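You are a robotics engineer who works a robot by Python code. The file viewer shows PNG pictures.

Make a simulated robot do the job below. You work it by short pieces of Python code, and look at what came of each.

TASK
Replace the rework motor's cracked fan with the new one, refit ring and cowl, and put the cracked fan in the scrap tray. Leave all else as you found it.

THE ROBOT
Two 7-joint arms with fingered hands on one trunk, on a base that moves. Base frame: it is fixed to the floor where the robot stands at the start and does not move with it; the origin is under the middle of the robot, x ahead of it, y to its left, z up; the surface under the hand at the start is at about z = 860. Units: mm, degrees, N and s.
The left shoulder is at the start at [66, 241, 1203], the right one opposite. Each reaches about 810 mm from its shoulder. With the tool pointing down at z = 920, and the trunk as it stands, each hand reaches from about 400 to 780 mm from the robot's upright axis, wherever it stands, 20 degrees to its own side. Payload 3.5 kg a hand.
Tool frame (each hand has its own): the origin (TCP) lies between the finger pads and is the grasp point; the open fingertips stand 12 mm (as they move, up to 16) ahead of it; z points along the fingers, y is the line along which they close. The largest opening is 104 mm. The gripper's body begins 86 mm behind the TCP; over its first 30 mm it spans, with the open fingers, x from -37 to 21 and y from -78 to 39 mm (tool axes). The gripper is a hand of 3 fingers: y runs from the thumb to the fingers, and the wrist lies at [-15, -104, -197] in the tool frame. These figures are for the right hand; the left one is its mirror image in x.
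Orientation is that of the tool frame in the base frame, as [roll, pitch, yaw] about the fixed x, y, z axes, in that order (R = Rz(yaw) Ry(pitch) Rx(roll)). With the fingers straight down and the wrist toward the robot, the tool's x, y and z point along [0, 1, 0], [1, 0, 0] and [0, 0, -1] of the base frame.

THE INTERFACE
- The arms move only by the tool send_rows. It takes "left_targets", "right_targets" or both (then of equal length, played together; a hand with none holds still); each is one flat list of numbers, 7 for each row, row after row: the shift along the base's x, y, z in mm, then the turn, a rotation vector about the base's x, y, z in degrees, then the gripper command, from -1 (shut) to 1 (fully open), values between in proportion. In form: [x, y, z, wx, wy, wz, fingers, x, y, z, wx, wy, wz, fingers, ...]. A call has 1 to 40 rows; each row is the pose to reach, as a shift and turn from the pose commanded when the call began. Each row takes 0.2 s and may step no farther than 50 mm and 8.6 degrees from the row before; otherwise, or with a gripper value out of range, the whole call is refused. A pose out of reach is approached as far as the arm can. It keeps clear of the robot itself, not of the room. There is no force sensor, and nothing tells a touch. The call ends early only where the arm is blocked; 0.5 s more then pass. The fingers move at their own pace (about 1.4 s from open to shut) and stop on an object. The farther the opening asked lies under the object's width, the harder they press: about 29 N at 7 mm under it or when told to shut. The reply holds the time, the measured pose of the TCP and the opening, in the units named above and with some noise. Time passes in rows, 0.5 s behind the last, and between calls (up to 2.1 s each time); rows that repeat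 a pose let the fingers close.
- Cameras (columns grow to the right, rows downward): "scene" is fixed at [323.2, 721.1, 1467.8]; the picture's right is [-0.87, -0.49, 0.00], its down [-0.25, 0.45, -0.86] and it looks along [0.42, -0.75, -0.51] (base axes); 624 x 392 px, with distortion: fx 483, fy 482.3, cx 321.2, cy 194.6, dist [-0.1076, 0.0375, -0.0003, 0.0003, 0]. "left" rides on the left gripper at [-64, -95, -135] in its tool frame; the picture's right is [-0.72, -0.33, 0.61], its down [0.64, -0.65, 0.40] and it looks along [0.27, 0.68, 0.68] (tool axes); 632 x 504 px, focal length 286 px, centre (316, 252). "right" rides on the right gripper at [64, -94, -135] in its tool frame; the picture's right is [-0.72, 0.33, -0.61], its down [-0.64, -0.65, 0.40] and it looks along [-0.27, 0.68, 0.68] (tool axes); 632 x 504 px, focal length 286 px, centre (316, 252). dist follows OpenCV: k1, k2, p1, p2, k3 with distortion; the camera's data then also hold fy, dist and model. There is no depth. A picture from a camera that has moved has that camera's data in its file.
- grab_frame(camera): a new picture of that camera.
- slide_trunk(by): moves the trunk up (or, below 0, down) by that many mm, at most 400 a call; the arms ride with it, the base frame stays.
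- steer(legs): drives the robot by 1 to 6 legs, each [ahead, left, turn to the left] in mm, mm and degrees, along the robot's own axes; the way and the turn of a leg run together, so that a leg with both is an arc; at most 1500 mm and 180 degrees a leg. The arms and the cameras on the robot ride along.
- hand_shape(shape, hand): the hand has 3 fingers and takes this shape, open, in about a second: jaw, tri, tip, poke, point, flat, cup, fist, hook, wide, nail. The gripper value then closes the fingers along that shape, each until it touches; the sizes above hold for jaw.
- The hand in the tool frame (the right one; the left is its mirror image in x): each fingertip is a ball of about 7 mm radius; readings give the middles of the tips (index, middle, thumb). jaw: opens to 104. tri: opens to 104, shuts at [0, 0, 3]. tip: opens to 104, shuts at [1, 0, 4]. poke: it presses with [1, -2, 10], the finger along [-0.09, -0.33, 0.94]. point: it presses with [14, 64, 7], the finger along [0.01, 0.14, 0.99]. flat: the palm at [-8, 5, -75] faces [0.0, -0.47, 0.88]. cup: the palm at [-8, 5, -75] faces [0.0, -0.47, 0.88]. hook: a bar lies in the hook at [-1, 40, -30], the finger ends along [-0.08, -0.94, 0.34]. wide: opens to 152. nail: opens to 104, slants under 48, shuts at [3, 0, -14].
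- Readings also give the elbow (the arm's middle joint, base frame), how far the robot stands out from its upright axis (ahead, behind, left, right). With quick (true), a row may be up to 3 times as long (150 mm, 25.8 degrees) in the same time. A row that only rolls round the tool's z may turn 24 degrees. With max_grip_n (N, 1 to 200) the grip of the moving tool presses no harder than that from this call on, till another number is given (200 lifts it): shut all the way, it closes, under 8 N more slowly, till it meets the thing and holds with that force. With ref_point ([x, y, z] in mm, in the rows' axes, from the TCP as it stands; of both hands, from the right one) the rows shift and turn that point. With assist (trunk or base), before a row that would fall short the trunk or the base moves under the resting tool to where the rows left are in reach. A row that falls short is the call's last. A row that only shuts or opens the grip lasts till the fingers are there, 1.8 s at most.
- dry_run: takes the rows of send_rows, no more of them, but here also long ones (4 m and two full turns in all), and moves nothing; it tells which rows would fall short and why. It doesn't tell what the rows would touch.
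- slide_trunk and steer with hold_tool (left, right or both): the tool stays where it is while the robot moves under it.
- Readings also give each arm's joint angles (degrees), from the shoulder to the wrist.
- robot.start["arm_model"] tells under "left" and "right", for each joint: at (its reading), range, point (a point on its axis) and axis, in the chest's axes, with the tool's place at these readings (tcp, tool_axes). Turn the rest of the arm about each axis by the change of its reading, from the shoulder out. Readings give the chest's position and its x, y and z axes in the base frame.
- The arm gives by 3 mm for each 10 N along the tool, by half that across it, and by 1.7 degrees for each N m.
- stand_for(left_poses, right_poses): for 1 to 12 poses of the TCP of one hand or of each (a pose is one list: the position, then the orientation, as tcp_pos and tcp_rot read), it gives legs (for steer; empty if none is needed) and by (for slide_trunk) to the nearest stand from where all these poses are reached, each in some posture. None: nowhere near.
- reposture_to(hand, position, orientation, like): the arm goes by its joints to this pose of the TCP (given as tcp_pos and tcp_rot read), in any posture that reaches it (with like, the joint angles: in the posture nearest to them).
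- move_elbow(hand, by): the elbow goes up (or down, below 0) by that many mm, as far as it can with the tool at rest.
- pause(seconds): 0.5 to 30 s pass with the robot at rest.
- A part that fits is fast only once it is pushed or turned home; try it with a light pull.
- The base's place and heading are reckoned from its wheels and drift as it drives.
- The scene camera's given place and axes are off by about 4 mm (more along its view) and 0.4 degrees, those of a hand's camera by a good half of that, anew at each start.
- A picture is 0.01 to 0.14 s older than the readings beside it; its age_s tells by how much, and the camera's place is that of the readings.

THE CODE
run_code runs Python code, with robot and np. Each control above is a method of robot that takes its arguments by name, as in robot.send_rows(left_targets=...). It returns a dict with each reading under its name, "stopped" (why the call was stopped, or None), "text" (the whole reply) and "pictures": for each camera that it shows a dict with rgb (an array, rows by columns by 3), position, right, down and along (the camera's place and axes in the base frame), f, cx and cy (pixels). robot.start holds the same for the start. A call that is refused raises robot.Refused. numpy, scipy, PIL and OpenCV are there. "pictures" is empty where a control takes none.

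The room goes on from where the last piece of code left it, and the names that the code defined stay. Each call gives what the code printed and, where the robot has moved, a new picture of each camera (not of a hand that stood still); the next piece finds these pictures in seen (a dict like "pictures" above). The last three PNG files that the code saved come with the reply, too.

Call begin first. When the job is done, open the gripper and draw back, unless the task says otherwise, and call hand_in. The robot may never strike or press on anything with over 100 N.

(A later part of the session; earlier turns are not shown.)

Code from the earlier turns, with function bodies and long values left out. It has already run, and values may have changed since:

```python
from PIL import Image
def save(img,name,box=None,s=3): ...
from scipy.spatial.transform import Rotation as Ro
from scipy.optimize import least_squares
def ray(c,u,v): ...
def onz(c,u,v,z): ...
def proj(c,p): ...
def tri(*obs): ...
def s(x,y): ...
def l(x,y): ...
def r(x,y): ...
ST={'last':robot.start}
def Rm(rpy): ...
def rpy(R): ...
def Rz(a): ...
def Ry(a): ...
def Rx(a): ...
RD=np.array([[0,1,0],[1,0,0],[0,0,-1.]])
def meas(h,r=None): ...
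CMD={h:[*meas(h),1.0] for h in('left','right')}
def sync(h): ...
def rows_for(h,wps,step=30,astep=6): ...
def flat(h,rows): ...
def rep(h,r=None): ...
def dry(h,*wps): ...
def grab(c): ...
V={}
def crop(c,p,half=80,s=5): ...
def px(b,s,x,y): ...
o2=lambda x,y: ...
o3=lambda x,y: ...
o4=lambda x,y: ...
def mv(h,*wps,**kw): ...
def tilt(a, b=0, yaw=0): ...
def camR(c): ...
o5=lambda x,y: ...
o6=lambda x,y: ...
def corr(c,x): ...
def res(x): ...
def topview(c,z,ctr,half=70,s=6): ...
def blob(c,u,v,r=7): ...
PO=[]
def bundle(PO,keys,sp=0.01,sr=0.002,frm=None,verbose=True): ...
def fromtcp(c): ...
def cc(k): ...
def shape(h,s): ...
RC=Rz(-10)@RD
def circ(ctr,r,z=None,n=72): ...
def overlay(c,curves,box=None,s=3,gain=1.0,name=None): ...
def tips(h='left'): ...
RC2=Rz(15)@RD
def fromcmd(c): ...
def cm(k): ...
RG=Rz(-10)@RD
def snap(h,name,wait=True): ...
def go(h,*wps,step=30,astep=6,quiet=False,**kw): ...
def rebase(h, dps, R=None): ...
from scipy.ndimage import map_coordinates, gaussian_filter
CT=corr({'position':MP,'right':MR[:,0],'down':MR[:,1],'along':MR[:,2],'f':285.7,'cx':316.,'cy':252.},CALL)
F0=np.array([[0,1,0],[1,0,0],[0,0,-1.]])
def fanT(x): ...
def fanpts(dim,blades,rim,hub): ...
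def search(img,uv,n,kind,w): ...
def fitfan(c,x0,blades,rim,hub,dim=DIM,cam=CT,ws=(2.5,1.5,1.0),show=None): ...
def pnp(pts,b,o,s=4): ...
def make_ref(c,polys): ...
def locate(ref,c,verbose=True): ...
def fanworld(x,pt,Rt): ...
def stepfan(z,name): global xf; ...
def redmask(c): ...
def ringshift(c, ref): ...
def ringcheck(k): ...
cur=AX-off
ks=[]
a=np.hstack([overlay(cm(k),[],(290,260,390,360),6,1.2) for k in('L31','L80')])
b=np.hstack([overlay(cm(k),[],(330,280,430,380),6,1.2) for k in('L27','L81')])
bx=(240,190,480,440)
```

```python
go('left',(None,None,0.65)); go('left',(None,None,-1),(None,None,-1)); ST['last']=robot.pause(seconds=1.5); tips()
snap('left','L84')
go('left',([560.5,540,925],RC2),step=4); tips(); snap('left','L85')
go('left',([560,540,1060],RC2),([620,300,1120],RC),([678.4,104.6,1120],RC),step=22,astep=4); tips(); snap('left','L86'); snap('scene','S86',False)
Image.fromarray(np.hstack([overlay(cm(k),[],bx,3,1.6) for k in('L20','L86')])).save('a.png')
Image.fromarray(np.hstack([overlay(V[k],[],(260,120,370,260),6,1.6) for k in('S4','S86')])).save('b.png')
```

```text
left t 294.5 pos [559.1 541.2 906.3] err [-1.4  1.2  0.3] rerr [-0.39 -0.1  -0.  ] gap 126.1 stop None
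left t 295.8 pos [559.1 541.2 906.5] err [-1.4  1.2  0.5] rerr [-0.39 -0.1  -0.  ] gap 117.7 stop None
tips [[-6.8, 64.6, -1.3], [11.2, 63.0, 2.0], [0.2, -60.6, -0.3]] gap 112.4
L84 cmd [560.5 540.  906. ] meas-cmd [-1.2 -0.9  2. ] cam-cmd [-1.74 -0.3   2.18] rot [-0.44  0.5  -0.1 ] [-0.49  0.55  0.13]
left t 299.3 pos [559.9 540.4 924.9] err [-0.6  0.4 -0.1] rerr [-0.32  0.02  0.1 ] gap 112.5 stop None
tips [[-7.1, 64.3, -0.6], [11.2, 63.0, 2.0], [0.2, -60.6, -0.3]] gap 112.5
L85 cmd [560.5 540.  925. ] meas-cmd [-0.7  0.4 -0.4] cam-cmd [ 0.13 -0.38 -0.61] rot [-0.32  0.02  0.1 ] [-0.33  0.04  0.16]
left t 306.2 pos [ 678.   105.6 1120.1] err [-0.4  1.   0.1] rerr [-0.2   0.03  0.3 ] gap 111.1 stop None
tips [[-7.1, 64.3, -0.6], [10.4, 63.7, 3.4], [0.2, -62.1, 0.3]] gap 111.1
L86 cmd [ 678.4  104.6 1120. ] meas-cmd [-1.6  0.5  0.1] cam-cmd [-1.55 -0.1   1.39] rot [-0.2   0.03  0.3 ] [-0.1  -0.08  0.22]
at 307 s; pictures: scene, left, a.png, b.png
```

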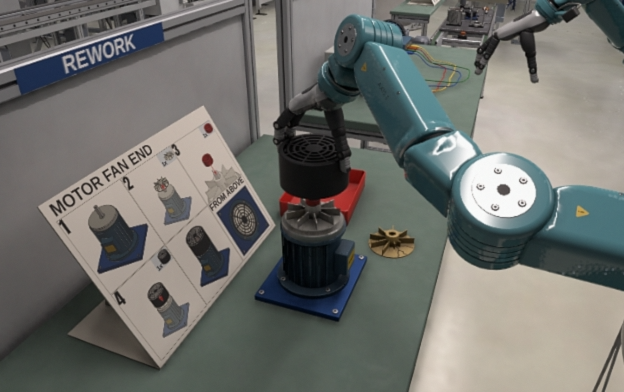

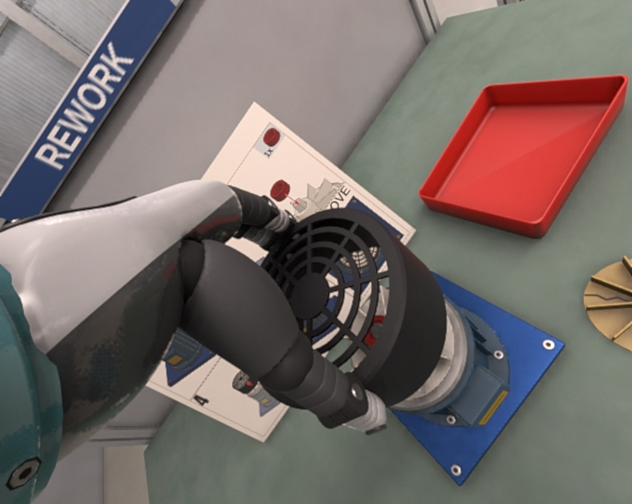

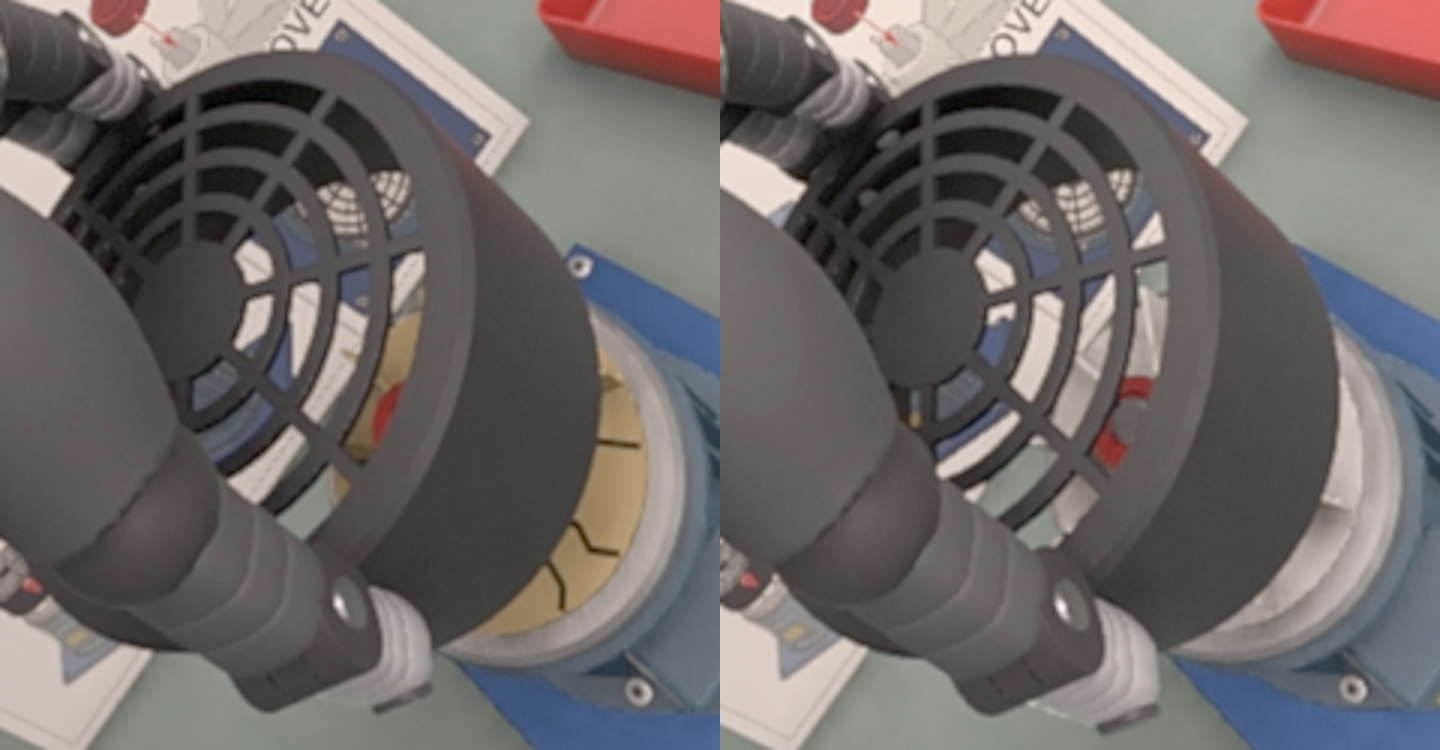

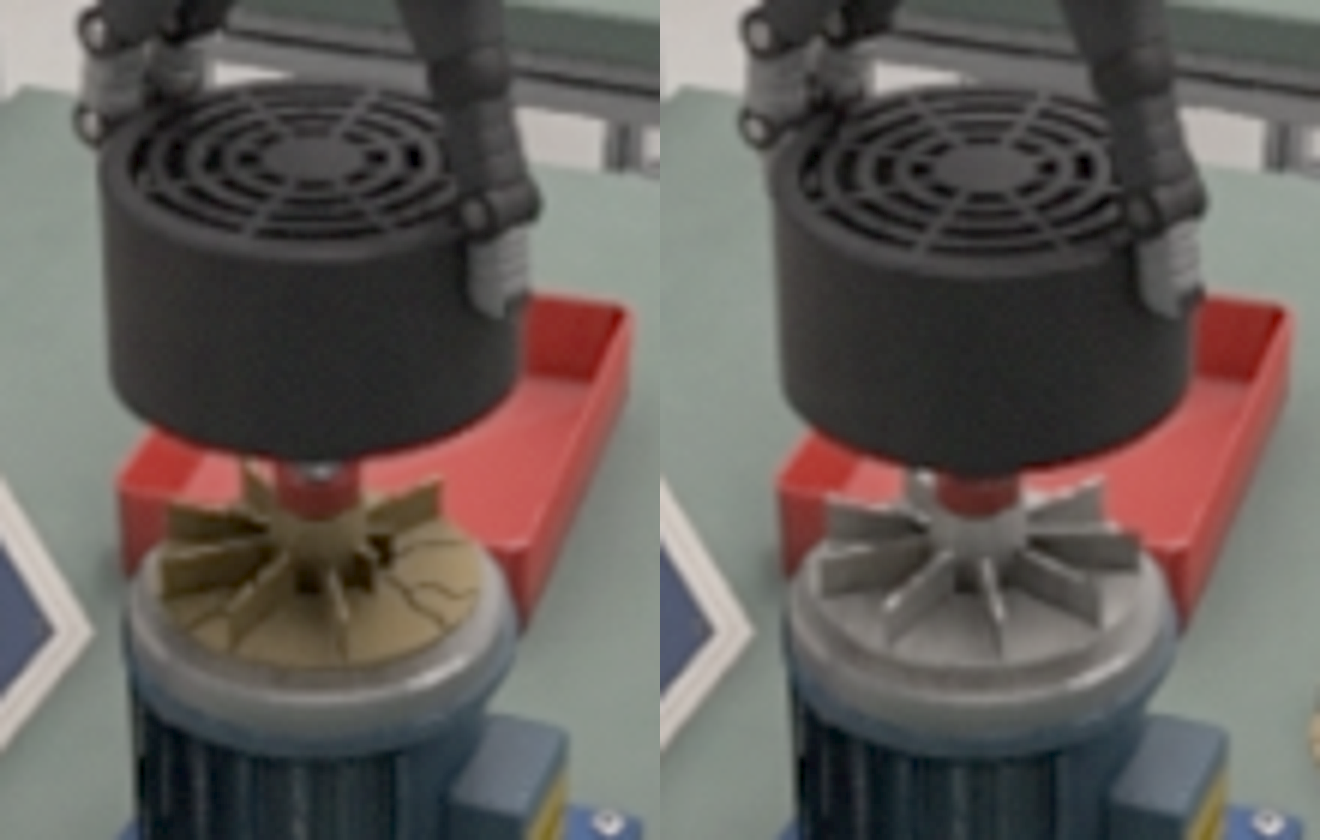

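```python
c=cc('L9'); ctr=onz(c,*[o[2:] for o in PO if o[0]=='cowl' and o[1]=='L9'][0],1052)
rs=np.arange(8,60,0.1); prof=[]
for a in np.radians(np.r_[-25:0:2,20:45:2,-70:-45:2]):
    uv=proj(c,np.stack([ctr[0]+rs*np.cos(a),ctr[1]+rs*np.sin(a),rs*0+1052],1)); prof.append(map_coordinates(c['rgb'][...,2].astype(float),uv.T[::-1],order=1))
prof=np.median(prof,0); g=np.gradient(gaussian_filter(prof,3))
from scipy.signal import find_peaks
print('rise',rs[find_peaks(g,height=.8)[0]],'fall',rs[find_peaks(-g,height=.8)[0]])
def cowlT(x): return Ro.from_rotvec([x[3],x[4],0],degrees=True).as_matrix()@F0, x[:3]
def showcowl(c,x,extra=[]):
    R,t=cowlT(x); cc_=dict(CT); cc_['rgb']=c['rgb']
    return overlay(cc_,[circ([0,0,z],r,n=120)@R.T+t for r,z in[(13.2,0),(50,0),(57,-2),(57,-63)]]+extra,(240,190,460,440),3,1.6)
Image.fromarray(np.hstack([showcowl(V['L20'],[1,2,-19.5,0,0]),showcowl(V['L86'],[-2,1,-18.5,0,0])])).save('a.png')
```

```text
rise [20.  29.3 39.2 48.6 56.9] fall [18.4 23.5 33.3 43.4]
at 307 s; pictures: a.png
```

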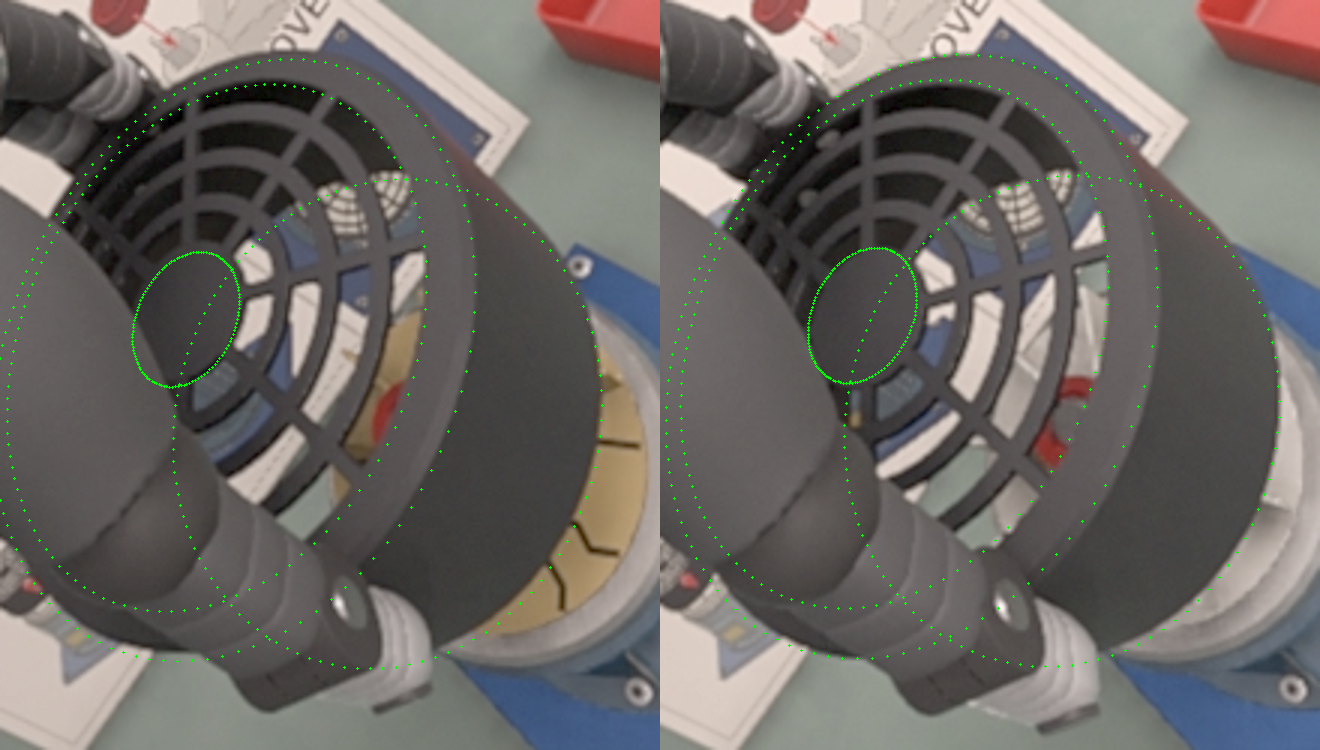

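```python
def arc(r,z,angs):
    return [(np.array([r*np.cos(a),r*np.sin(a),z]),np.array([-np.sin(a),np.cos(a),0])) for a in np.radians(angs)]
CM=arc(48.8,0,np.r_[-165:-130:4,-110:-80:4,-64:-35:4,-20:10:4])+arc(39.2,0,np.r_[-200:-172:5,-155:-128:5,-108:-80:5])+arc(43.4,0,np.r_[-62:-36:5,-18:10:5])+arc(33.3,0,np.r_[-62:-36:6,-18:10:6])+arc(57,-2.2,np.r_[-62:-8:3])+arc(57,-63,np.r_[-182:-85:2.5])+arc(13.3,0,np.r_[-60:30:15])
CPm=np.array([m[0] for m in CM]); CTm=np.array([m[1] for m in CM])
def fitcowl(c,x0,ws=(3,2,1.2,1.0),show=None):
    img=255*(c['rgb']/255.)**.6; x=np.array(x0,float)
    for w in ws:
        R,t=cowlT(x); uv=proj(CT,CPm@R.T+t); d=proj(CT,(CPm+CTm*.5)@R.T+t)-uv; d/=np.linalg.norm(d,axis=1)[:,None]; N=np.stack([d[:,1],-d[:,0]],1)
        S_=np.array([search(img,uv[i],N[i],'edge',w) for i in range(len(CM))]); Q=uv+N*S_[:,:1]; ok=S_[:,1]>5
        def res(x):
            R,t=cowlT(x); return (((proj(CT,CPm@R.T+t)-Q)*N).sum(1))[ok]
        f=least_squares(res,x,loss='cauchy',f_scale=.4); x=f.x
    R,t=cowlT(x); print('x',x,'bottom',t+R@[0,0,-63],'med',np.median(np.abs(f.fun)),ok.sum())
    if show is not None:
        cc_=dict(CT); cc_['rgb']=c['rgb']; show.append(overlay(cc_,[CPm@R.T+t],(240,190,460,440),3,1.6))
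    return x
REF3=make_ref(cm('L19'),[[(210,60),(392,205),(380,218),(350,200),(300,205),(260,185),(215,175),(150,175)]])
def cowlworld(k,x):
    pt,Rt,_=locate(REF3,cm(k),False); R,t=cowlT(x); Rw=Rt@R; top=pt+Rt@t; bot=top+Rw@[0,0,-63]
    print('   ',k,'hand',pt,'top',top,'bottom',bot,'axis',np.degrees(Rw[:2,2])); return pt,top,bot,Rw
sh=[]; XC={}
for k in('L16','L17','L18','L19','L20'):
    XC[k]=fitcowl(V[k],[1.2,3,-20.5,0,0],show=sh if k=='L20' else None); cowlworld(k,XC[k])
XC['L86']=fitcowl(V['L86'],[-2,1,-18.5,0,0],show=sh); cowlworld('L86',XC['L86'])
Image.fromarray(np.hstack(sh)).save('a.png')
```

```text
x [ -0.31  -0.35 -22.51  -0.92   0.73] bottom [ 0.49  0.66 40.48] med 0.22122333794703272 131
    L16 hand [ 681.14  105.55 1031.57] top [ 680.95  105.42 1054.09] bottom [681.5  105.72 991.09] axis [-0.5  -0.28]
x [  0.11   0.16 -22.01  -0.5    0.5 ] bottom [ 0.66  0.72 40.98] med 0.2553919017270838 128
    L17 hand [ 680.75  105.25 1032.1 ] top [ 680.96  105.37 1054.11] bottom [681.54 105.68 991.11] axis [-0.53 -0.28]
x [ -0.81   2.74 -20.78  -0.73   1.02] bottom [ 0.31  3.54 42.2 ] med 0.2825974815515635 131
    L18 hand [ 678.68  106.07 1040.76] top [ 681.43  104.75 1061.52] bottom [681.84 105.84 998.53] axis [-0.37 -0.99]
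x [ -0.44   2.55 -21.08  -0.75   0.95] bottom [ 0.61  3.38 41.91] med 0.29299953711524634 127
    L19 hand [ 678.4  104.6 1060. ] top [ 680.84  103.73 1081.08] bottom [ 681.84  104.61 1018.09] axis [-0.91 -0.81]
x [ -0.68   2.98 -20.32  -0.59   0.4 ] bottom [-0.25  3.63 42.68] med 0.20661843634364166 129
    L20 hand [ 678.42  105.46 1120.17] top [ 681.15  104.29 1140.5 ] bottom [ 682.14  104.54 1077.51] axis [-0.9  -0.22]
x [ -2.39   1.05 -16.81  -1.75  -0.69] bottom [-3.15  2.98 46.16] med 0.2626659739695389 129
    L86 hand [ 677.56  105.71 1121.49] top [ 678.18  103.27 1138.31] bottom [ 679.99  101.82 1075.36] axis [-1.65  1.33]
at 307 s; pictures: a.png
```

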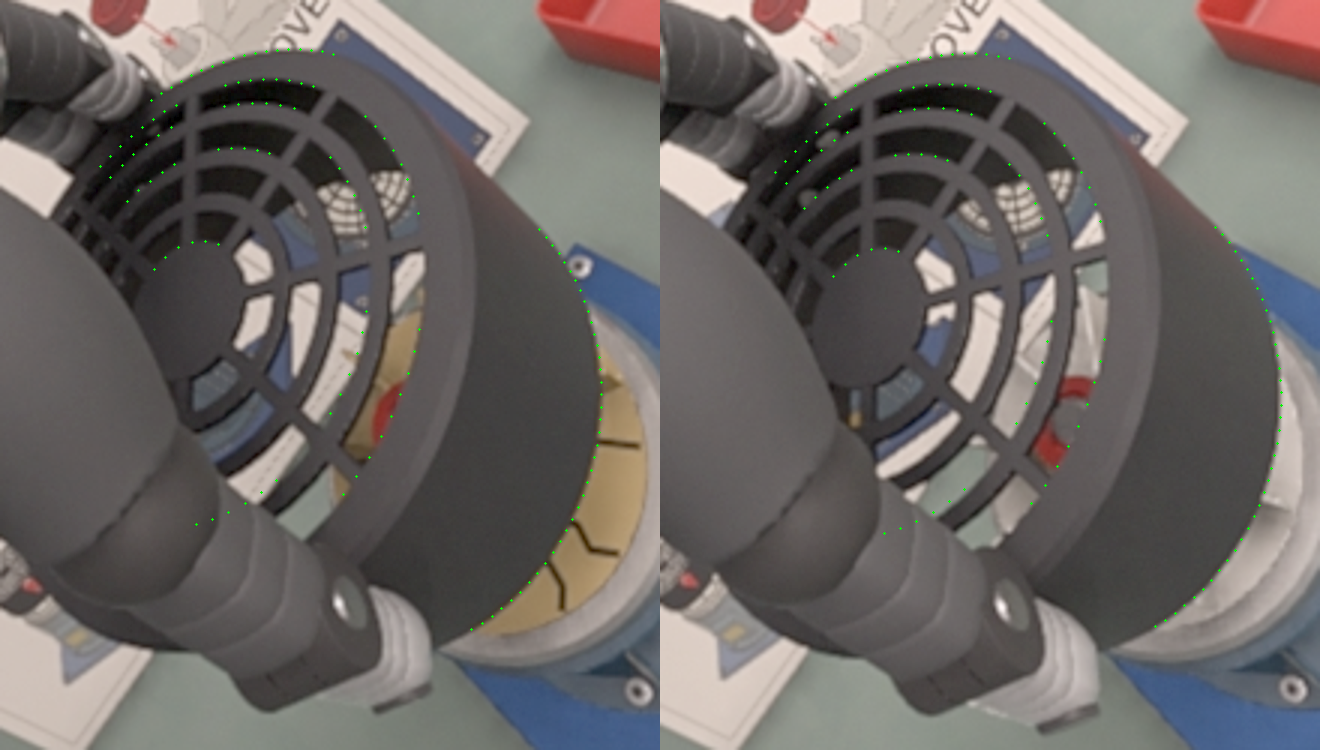

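```python
print('just after lift:'); fitcowl(V['L85'],[0,1,-19,0,0])
TB=np.array([681.5,105.7]); TA=np.array([-0.5,-0.28]); xc=XC['L86']
def cowlalign(k,zb,gain=1.0,step=6):
    # command the hand so that the cowl's bottom centre goes to (TB, zb) with the seated axis direction
    pt,top,bot,Rw=cowlworld(k,xc)
    d=(TA-np.degrees(Rw[:2,2]))*gain; dR=Ro.from_rotvec([-d[1],d[0],0],degrees=True).as_matrix()
    tgt=np.r_[bot[:2]+(TB-bot[:2])*gain,zb]
    pnew=tgt-dR@(bot-pt)
    go('left',(CMD['left'][0]+(pnew-pt),dR@CMD['left'][1]),step=step,quiet=True)
cowlalign('L86',1055); snap('left','L87'); xc=fitcowl(V['L87'],xc); cowlworld('L87',xc); tips()
cowlalign('L87',1032); snap('left','L88'); xc=fitcowl(V['L88'],xc); cowlworld('L88',xc); tips()
```

```text
just after lift:
x [ -1.82   1.61 -17.31  -1.6    0.51] bottom [-1.25  3.37 45.66] med 0.19956219439675582 118
    L86 hand [ 677.56  105.71 1121.49] top [ 678.18  103.27 1138.31] bottom [ 679.99  101.82 1075.36] axis [-1.65  1.33]
L87 cmd [ 680.83  107.19 1099.78] meas-cmd [-1.33  1.11 -0.68] cam-cmd [-0.47  1.    1.01] rot [-0.23 -0.28  0.21] [-0.12 -0.4   0.36]
x [ -2.4    1.1  -16.77  -1.68  -0.62] bottom [-3.09  2.95 46.2 ] med 0.2029354214810142 129
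    L87 hand [ 680.6   109.11 1100.29] top [ 681.55  106.25 1117.  ] bottom [ 682.25  106.43 1054.  ] axis [-0.64 -0.17]
tips [[-7.1, 64.3, -0.6], [10.4, 63.7, 3.4], [0.2, -62.1, 0.3]] gap 111.0
    L87 hand [ 680.6   109.11 1100.29] top [ 681.55  106.25 1117.  ] bottom [ 682.25  106.43 1054.  ] axis [-0.64 -0.17]
L88 cmd [ 680.2   106.37 1077.78] meas-cmd [-0.5   0.53 -0.78] cam-cmd [ 0.4   0.01 -0.35] rot [ 0.12 -0.09  0.22] [ 0.08 -0.19  0.28]
x [ -2.42   1.   -16.92  -1.5   -0.81] bottom [-3.31  2.65 46.05] med 0.2120880413299467 127
    L88 hand [ 680.62  108.04 1078.32] top [ 681.58  105.06 1095.15] bottom [ 681.64  105.49 1032.16] axis [-0.06 -0.39]
tips [[-7.1, 64.3, -0.6], [10.4, 63.7, 3.4], [-0.9, -62.5, -0.3]] gap 111.0
at 310 s; pictures: scene, left
```

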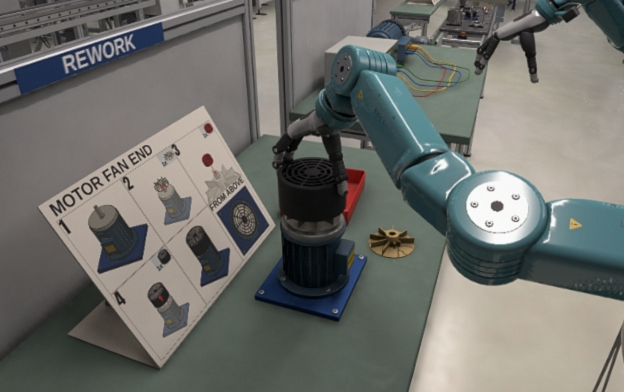

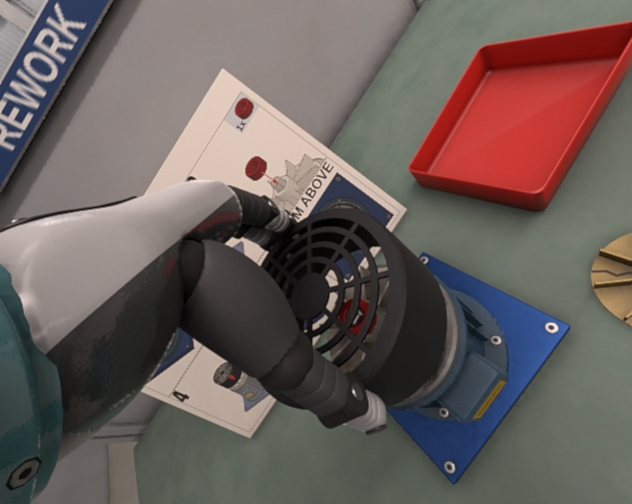

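```python
def cowlstep(dz,k,step=2):
    global xc
    go('left',(CMD['left'][0]+[0,0,dz],None),step=step,quiet=True); snap('left',k); xc=fitcowl(V[k],xc); return cowlworld(k,xc)
pt,top,bot,Rw=cowlstep(-22,'L89',4)
cowlalign('L89',1006,0.6,2); snap('left','L90'); xc=fitcowl(V['L90'],xc); pt,top,bot,Rw=cowlworld('L90',xc)
for i in range(3):
    pt,top,bot,Rw=cowlstep(-4,'L91_%d'%i)
    if pt[2]-CMD['left'][0][2]>6 or np.abs(np.degrees(Rw[:2,2])-TA).max()>2.5: print('resist/tilt'); break
tips()
s_=snap('scene','S91',False); save(s_['rgb'],'a.png',(250,130,400,290),6)
```

```text
L89 cmd [ 680.2   106.37 1055.78] meas-cmd [-0.3  -0.77 -2.18] cam-cmd [-0.34 -0.4  -1.12] rot [ 0.12 -0.09  0.22] [ 0.08 -0.15  0.22]
x [ -2.43   0.93 -16.96  -1.74  -0.8 ] bottom [-3.31  2.85 46.01] med 0.24809763838480287 127
    L89 hand [ 680.52  107.25 1055.2 ] top [ 681.43  104.26 1072.07] bottom [ 681.67  104.68 1009.07] axis [-0.22 -0.38]
    L89 hand [ 680.52  107.25 1055.2 ] top [ 681.43  104.26 1072.07] bottom [ 681.67  104.68 1009.07] axis [-0.22 -0.38]
L90 cmd [ 679.96  107.03 1052.71] meas-cmd [-0.36  1.17 -0.51] cam-cmd [0.39 0.01 0.2 ] rot [0.18 0.08 0.12] [ 0.21 -0.03  0.26]
x [ -2.43   0.91 -16.96  -1.75  -0.78] bottom [-3.29  2.83 46.01] med 0.21152310123787654 128
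    L90 hand [ 681.09  108.8  1052.54] top [ 681.99  105.82 1069.41] bottom [ 682.23  106.23 1006.42] axis [-0.22 -0.36]
L91_0 cmd [ 679.96  107.03 1048.71] meas-cmd [-0.66  0.67 -1.01] cam-cmd [ 0.79  0.2  -0.88] rot [0.18 0.08 0.12] [ 0.08 -0.04  0.26]
x [ -2.42   1.   -16.94  -1.67  -0.83] bottom [-3.33  2.83 46.02] med 0.20620643444106593 127
    L91_0 hand [ 681.28  108.64 1048.52] top [ 682.27  105.65 1065.37] bottom [ 682.39  106.05 1002.37] axis [-0.1  -0.36]
L91_1 cmd [ 679.96  107.03 1044.71] meas-cmd [0.64 0.47 0.39] cam-cmd [0.78 0.09 0.5 ] rot [0.18 0.08 0.12] [0.27 0.   0.29]
x [ -2.46   0.94 -16.94  -1.64  -0.78] bottom [-3.32  2.74 46.03] med 0.28198231194165596 123
    L91_1 hand [ 680.66  108.28 1045.36] top [ 681.58  105.25 1062.21] bottom [681.68 105.75 999.21] axis [-0.09 -0.45]
L91_2 cmd [ 679.96  107.03 1040.71] meas-cmd [ 0.94  0.67 -0.11] cam-cmd [-0.9   0.84  0.44] rot [0.18 0.08 0.12] [0.22 0.02 0.22]
x [ -2.25   0.25 -17.78  -1.45  -0.97] bottom [-3.31  1.84 45.19] med 0.19960808044148717 128
    L91_2 hand [ 679.98  107.95 1041.28] top [ 680.28  105.22 1058.99] bottom [680.12 105.56 995.99] axis [ 0.14 -0.31]
tips [[-6.5, 63.7, -1.3], [10.9, 62.0, 2.4], [-2.5, -61.9, 0.7]] gap 110.7
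at 317 s; pictures: scene, left, a.png
```

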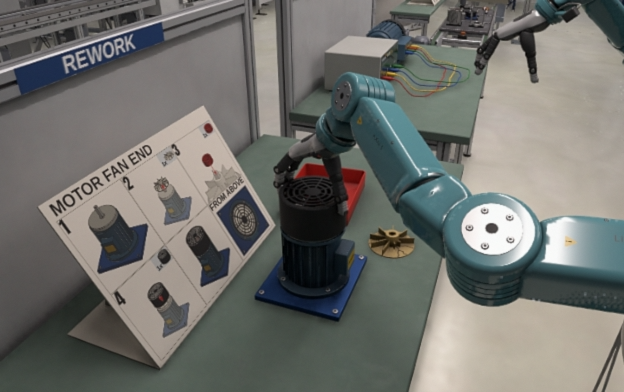

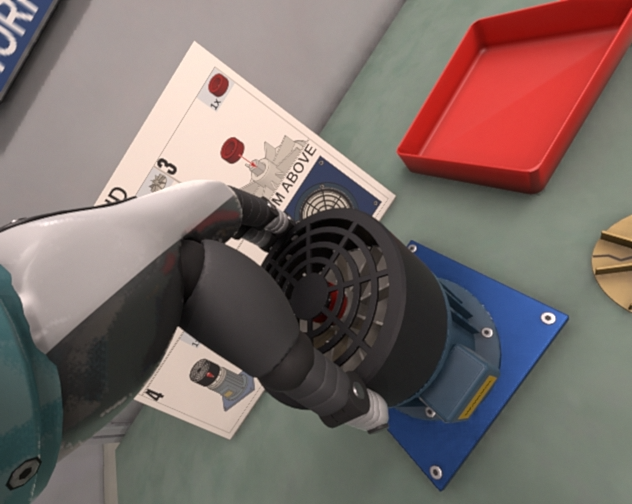

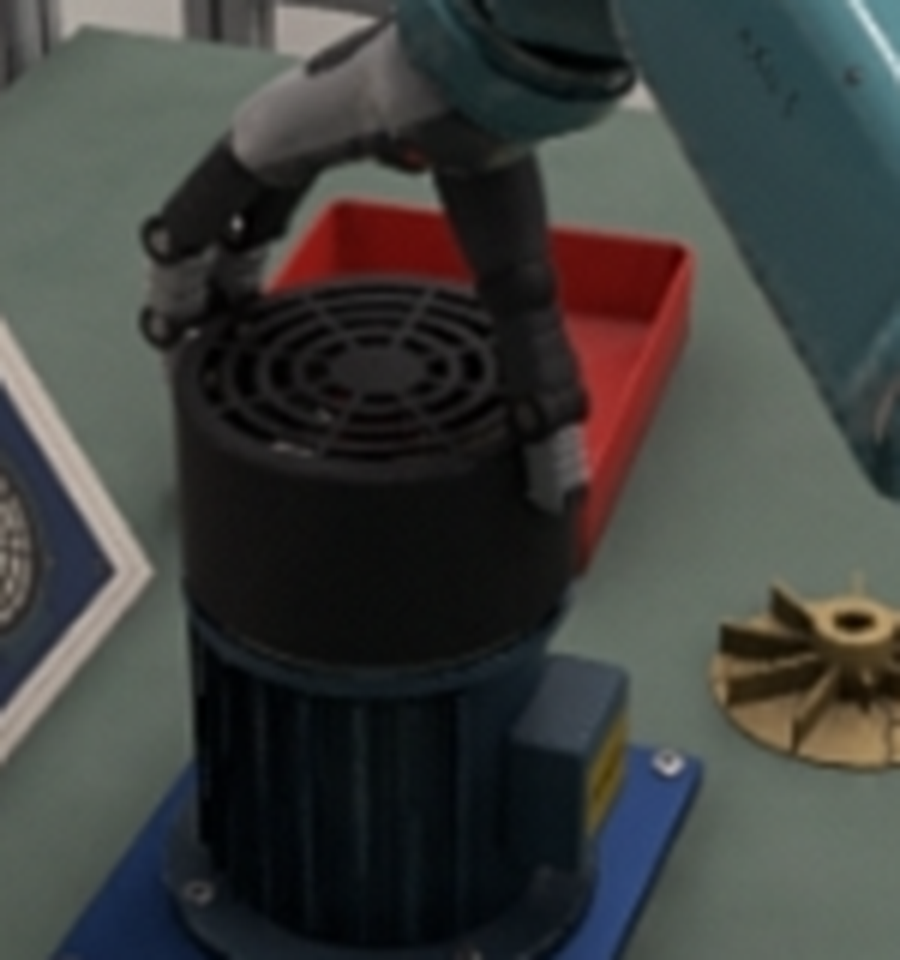

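```python
go('left',(CMD['left'][0]+[0.5,0,0],None),quiet=True)
for i,dz in enumerate((-3,-3,-3,-2,-2)):
    pt,top,bot,Rw=cowlstep(dz,'L92_%d'%i,1.5)
    lag=pt[2]-CMD['left'][0][2]; print('lag',lag)
    if lag>6.5 or np.abs(np.degrees(Rw[:2,2])-TA).max()>2.5: print('resist/tilt'); break
tips()
s_=snap('scene','S92',False)
Image.fromarray(np.hstack([overlay(V[k],[],(260,160,370,280),6,1.6) for k in('S1','S92')])).save('a.png')
```

```text
L92_0 cmd [ 680.46  107.03 1037.71] meas-cmd [-1.16  0.57 -0.41] cam-cmd [-1.78  0.58 -1.02] rot [ 0.14 -0.12  0.11] [ 0.17 -0.31  0.19]
x [ -2.48   0.72 -16.56  -1.87  -0.95] bottom [-3.51  2.77 46.39] med 0.21300705649642723 130
    L92_0 hand [ 680.24  108.51 1037.78] top [ 680.85  105.53 1054.26] bottom [681.45 105.74 991.27] axis [-0.55 -0.19]
lag 0.07304771989083747
L92_1 cmd [ 680.46  107.03 1034.71] meas-cmd [-1.36  0.07  2.39] cam-cmd [-2.64  1.09  2.45] rot [-0.29 -0.25  0.01] [-0.19 -0.2   0.06]
x [ -2.05   0.76 -16.86  -1.81  -0.56] bottom [-2.67  2.76 46.11] med 0.2088507213112692 129
    L92_1 hand [ 680.06  108.04 1037.63] top [ 680.8   105.57 1054.43] bottom [681.38 105.79 991.43] axis [-0.53 -0.2 ]
lag 2.92350399920997
L92_2 cmd [ 680.46  107.03 1031.71] meas-cmd [-1.86  0.37  5.39] cam-cmd [-2.58  1.04  5.32] rot [-0.32 -0.44  0.01] [-0.24 -0.26  0.04]
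x [ -1.97   0.77 -16.99  -1.68  -0.53] bottom [-2.55  2.62 45.98] med 0.2005405451261759 127
    L92_2 hand [ 680.13  107.96 1037.43] top [ 680.87  105.59 1054.37] bottom [681.39 105.8  991.37] axis [-0.47 -0.19]
lag 5.722400635077975
L92_3 cmd [ 680.46  107.03 1029.71] meas-cmd [-1.86  0.07  7.19] cam-cmd [-2.61  0.78  7.18] rot [-0.32 -0.44  0.01] [-0.25 -0.3   0.07]
x [ -1.72   0.71 -17.1   -1.69  -0.48] bottom [-2.25  2.56 45.87] med 0.19459501755455472 126
    L92_3 hand [ 680.09  107.64 1037.3 ] top [ 680.81  105.52 1054.35] bottom [681.39 105.79 991.35] axis [-0.53 -0.25]
lag 7.590950335099706
resist/tilt
tips [[-5.1, 63.5, -1.1], [10.7, 61.2, 2.8], [-0.2, -62.8, 0.7]] gap 110.1
at 323 s; pictures: scene, left, a.png
```

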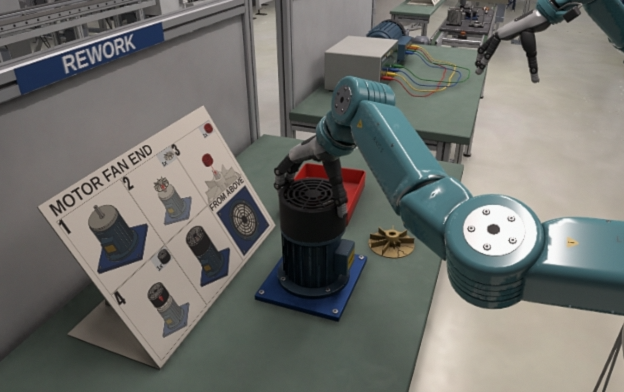

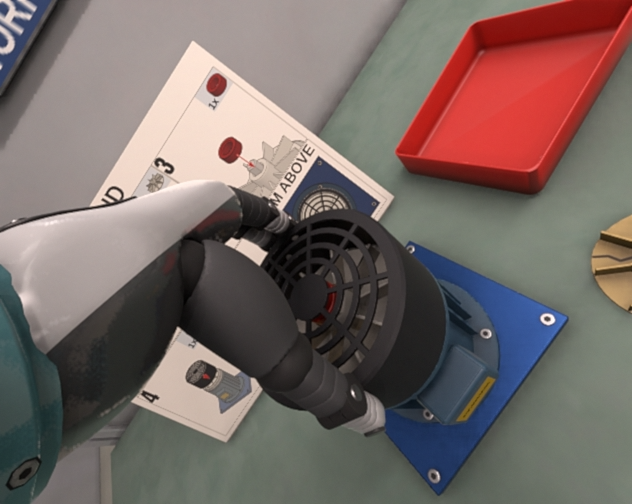

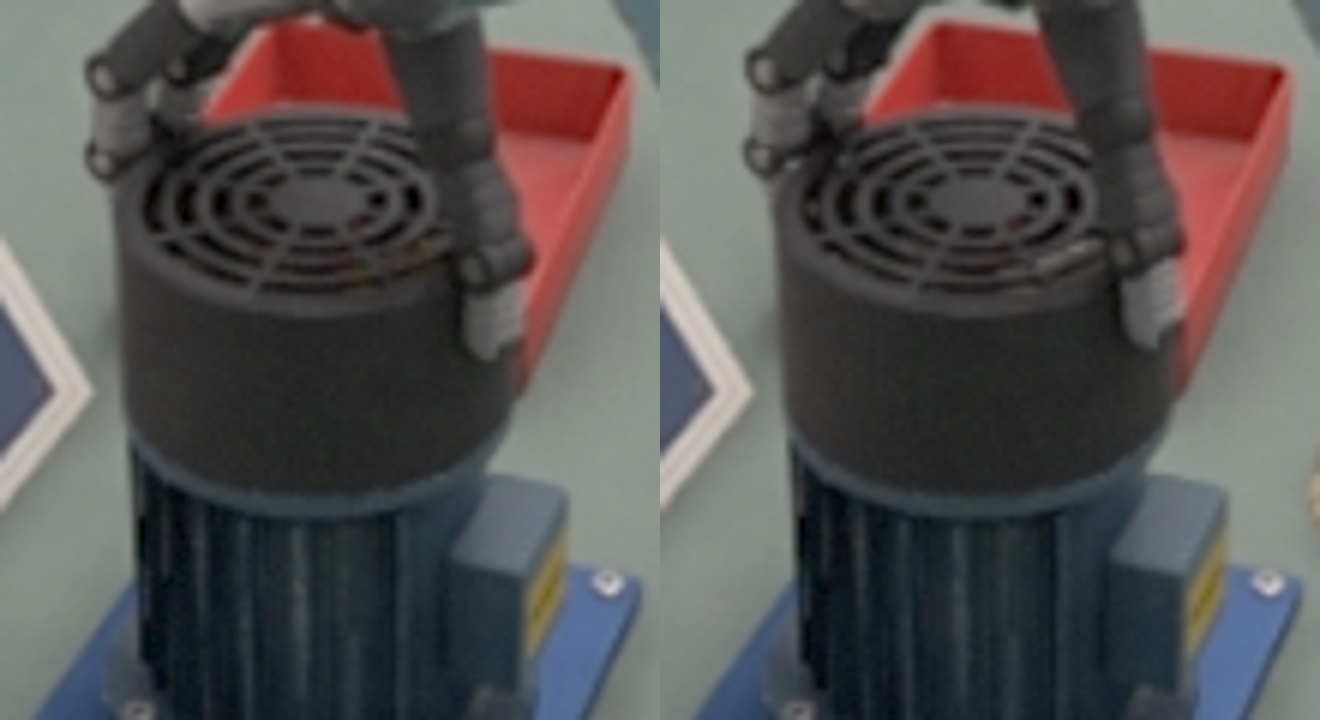

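```python
z0=CMD['left'][0][2]
pt,top,bot,Rw=cowlstep(1039.2-z0,'L93',2); print('pull lag',pt[2]-CMD['left'][0][2])
pt,top,bot,Rw=cowlstep(-7,'L94',2)
go('left',(CMD['left'][0]+[0,0,5],None),step=2)
go('left',(None,None,0.6),(None,None,1.0),(None,None,1.0)); tips()
snap('left','L95'); xc=fitcowl(V['L95'],xc); cowlworld('L95',xc)
go('left',([680,106,1100],RC),step=10)
go('left',([670,120,1090],tilt(25,0,-20))); snap('left','L96')
Image.fromarray(np.hstack([overlay(V[k],[],(300,230,560,490),3,1.6) for k in('L11','L96')])).save('a.png')
```

```text
L93 cmd [ 680.46  107.03 1039.2 ] meas-cmd [-1.66  0.27 -1.6 ] cam-cmd [-2.44  0.92 -1.72] rot [-0.17 -0.16  0.11] [-0.1  -0.11  0.06]
x [ -1.85   0.55 -16.44  -1.87  -0.64] bottom [-2.55  2.61 46.52] med 0.21071809092644564 128
    L93 hand [ 680.26  107.79 1037.93] top [ 680.83  105.54 1054.32] bottom [681.39 105.76 991.32] axis [-0.51 -0.2 ]
pull lag -1.272448911884112
L94 cmd [ 680.46  107.03 1032.2 ] meas-cmd [-1.76  0.27  5.  ] cam-cmd [-2.46  0.92  4.89] rot [-0.29 -0.25 -0.09] [-0.21 -0.23  0.04]
x [ -1.89   0.67 -16.8   -1.74  -0.55] bottom [-2.5   2.58 46.17] med 0.20157452296144004 127
    L94 hand [ 680.23  107.87 1037.57] top [ 680.88  105.59 1054.32] bottom [681.42 105.8  991.33] axis [-0.49 -0.19]
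left t 326.7 pos [ 678.7  107.4 1037.5] err [-1.76  0.37  0.3 ] rerr [-0.27 -0.15 -0.09] gap 110.0 stop None
left t 328.9 pos [ 680.   108.2 1036.1] err [-0.46  1.17 -1.1 ] rerr [-0.02  0.11  0.22] gap 151.6 stop None
tips [[-6.3, 83.2, -13.6], [10.5, 83.4, -12.9], [0.6, -82.8, -14.7]] gap 151.6
L95 cmd [ 680.46  107.03 1037.2 ] meas-cmd [-0.46  1.27 -1.1 ] cam-cmd [-0.87  0.49 -0.81] rot [-0.02  0.11  0.22] [-0.17  0.07  0.26]
x [ -2.56  -0.15 -16.75  -2.09  -0.59] bottom [-3.21  2.14 46.2 ] med 0.20262970152245005 132
    L95 hand [ 680.89  108.34 1037.67] top [ 680.73  105.5  1054.38] bottom [681.27 105.77 991.38] axis [-0.48 -0.24]
left t 331.2 pos [ 678.5  107.4 1099.9] err [-1.5  1.4 -0.1] rerr [-0.15  0.33  0.1 ] gap 151.6 stop None
left t 332.7 pos [ 670.   120.9 1090.8] err [0.  0.9 0.8] rerr [-0.22 -0.03  0.  ] gap 151.6 stop None
L96 cmd [ 670.  120. 1090.] meas-cmd [-0.1  0.9  0.6] cam-cmd [-1.28 -0.08 -0.03] rot [-0.19  0.07  0.  ] [-0.19  0.1  -0.11]
at 333 s; pictures: scene, left, a.png
```

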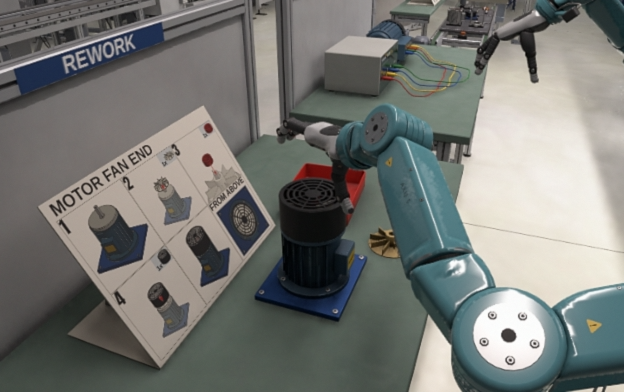

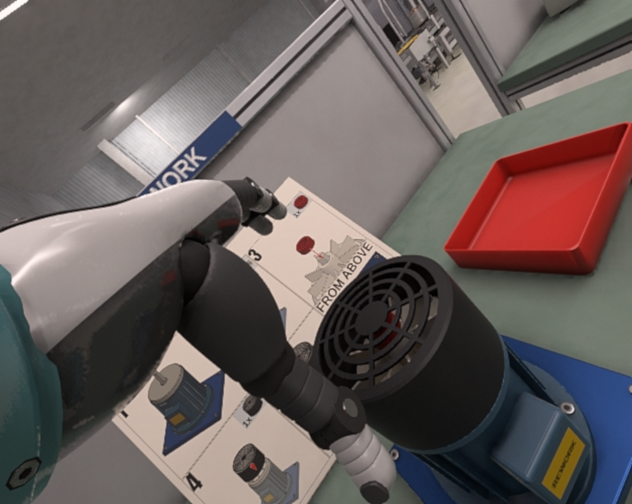

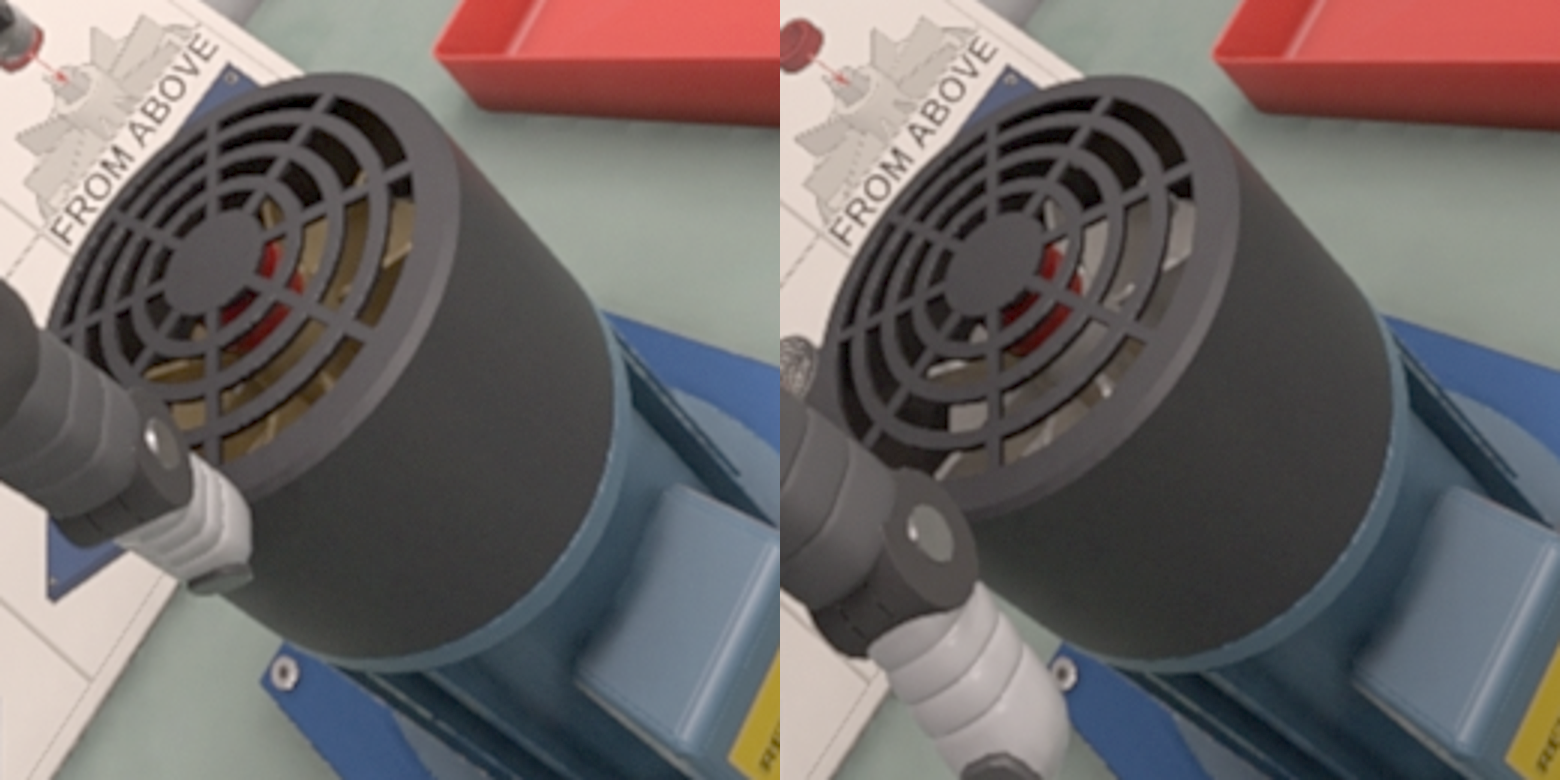

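```python
go('left',([640,170,1130],RD)); shape('left','jaw')
go('left',([450,330,1170],RD))
for k,pts in(('L12',[(459,149),(562,167),(489,265),(390,219)]),('L10',[(316,158),(386,122),(414,203),(321,245)]),('L92_3',[(468,31),(632,-10),(534,173),(398,150)])):
    print(k,[onz(cc(k),u,v,897)[:2] for u,v in pts])
print(tri((cc('L12'),459,149),(cc('L92_3'),468,31),(cc('L50'),322,106)) , tri((cc('L12'),390,219),(cc('L92_3'),398,150),(cc('L96'),446,249)))
print('old fan',onz(cm('L50'),355,324,889.5))
print(robot.stand_for(right_poses=[[595,-75,889,180,0,90+10],[790,-150,900,180,0,90+5],[790,-150,960,180,0,95]])['text'])
dry('right',([595,-75,1000],Rz(10)@RD),([595,-75,889],Rz(10)@RD),([595,-75,960],Rz(10)@RD),([785,-150,960],Rz(7)@RD),([785,-150,895],Rz(7)@RD),([785,-150,895],tilt(20,0,7)))
```

```text
left t 334.9 pos [ 640.3  170.3 1130.6] err [0.3 0.3 0.6] rerr [-0.   0.   0.3] gap 151.6 stop None
[[-5.8, 59.2, 2.0], [11.0, 60.3, 4.3], [-0.9, -61.1, 1.6]] 104.2 None
left t 338.1 pos [ 451.1  331.3 1170. ] err [1.1 1.3 0. ] rerr [-0.1 -0.1  0.1] gap 103.4 stop None
L12 [array([ 902.71, -241.05]), array([ 754.79, -280.38]), array([705.54, -80.92]), array([861.7 , -50.18])]
L10 [array([ 911.85, -266.27]), array([ 751.69, -277.06]), array([700.26, -86.31]), array([861.68, -49.73])]
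L92_3 [array([ 906.99, -230.95]), array([ 759.61, -273.16]), array([706.01, -81.36]), array([862.84, -52.09])]
(array([1145.76, -496.38,  670.71]), array([20.85, 43.79, 36.45])) (array([864.34, -52.53, 894.63]), array([1.04, 0.74, 0.59]))
old fan [596.17 -72.95 889.5 ]
legs: [[150.0, 0.0, 0.0]]
by: -100.0
right hand would fall short: row 4, 5, 6 (row 4: the arm is stretched; short by 46.0 mm and 1.0 degrees; another posture of the arm reaches the last pose; with assist the robot looks for a place from which the rows are in reach)
right fingertips at the last pose, as now bent (base frame): [[839.0, -138.0, 912.0], [842.0, -155.0, 911.0], [730.0, -158.0, 873.0]]
at 338 s; pictures: scene, left
```

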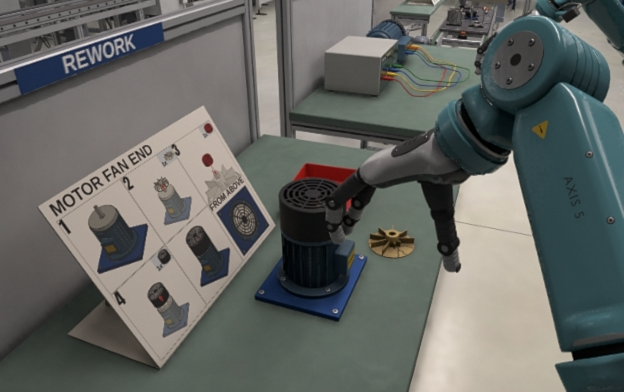

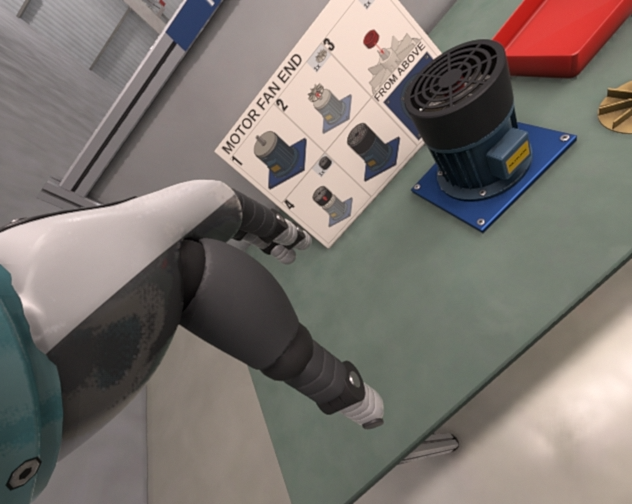

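```python
RR=Rz(10)@RD; OF=np.array([595.8,-74.0])
ST['last']=robot.pause(seconds=0.5); sync('right')
shape('right','tri')
go('right',([560,-200,1080],RR,-0.1),([*OF,980],RR),([*OF,930],RR),step=25)
rebase('right',[[0,0,-5],[4,4,0],[-4,0,-5],[0,-4,0],[0,0,-8]])
go('right',([*OF,910],RR),step=8); c=snap('right','R1'); tips('right')
u,v=proj(c,[*OF,880])[0]
overlay(c,[circ([*OF,889.5],13.6),circ([*OF,865],48.5)],(u-100,v-90,u+80,v+100),5,1.2,'a.png');
```

```text
[[9.0, 58.4, 2.9], [-9.3, 59.5, 4.1], [0.3, -59.8, 1.4]] 101.8 None
right t 343.6 pos [597.  -76.2 930.3] err [ 1.2 -2.2  0.3] rerr [ 0.21 -0.06 -0.2 ] gap 47.5 stop None
offset [ 0.74 -1.8   0.36] sd [0.53 0.68 0.7 ] [ 0.21 -0.06 -0.2 ]
right t 350.0 pos [594.4 -73.5 908.8] err [-1.4  0.5 -1.2] rerr [-0.24 -0.35  0.3 ] gap 47.5 stop None
tips [[8.9, 29.9, 3.1], [-8.9, 29.5, 3.5], [-0.6, -31.9, 3.2]] gap 47.5
at 351 s; pictures: scene, right, a.png
```

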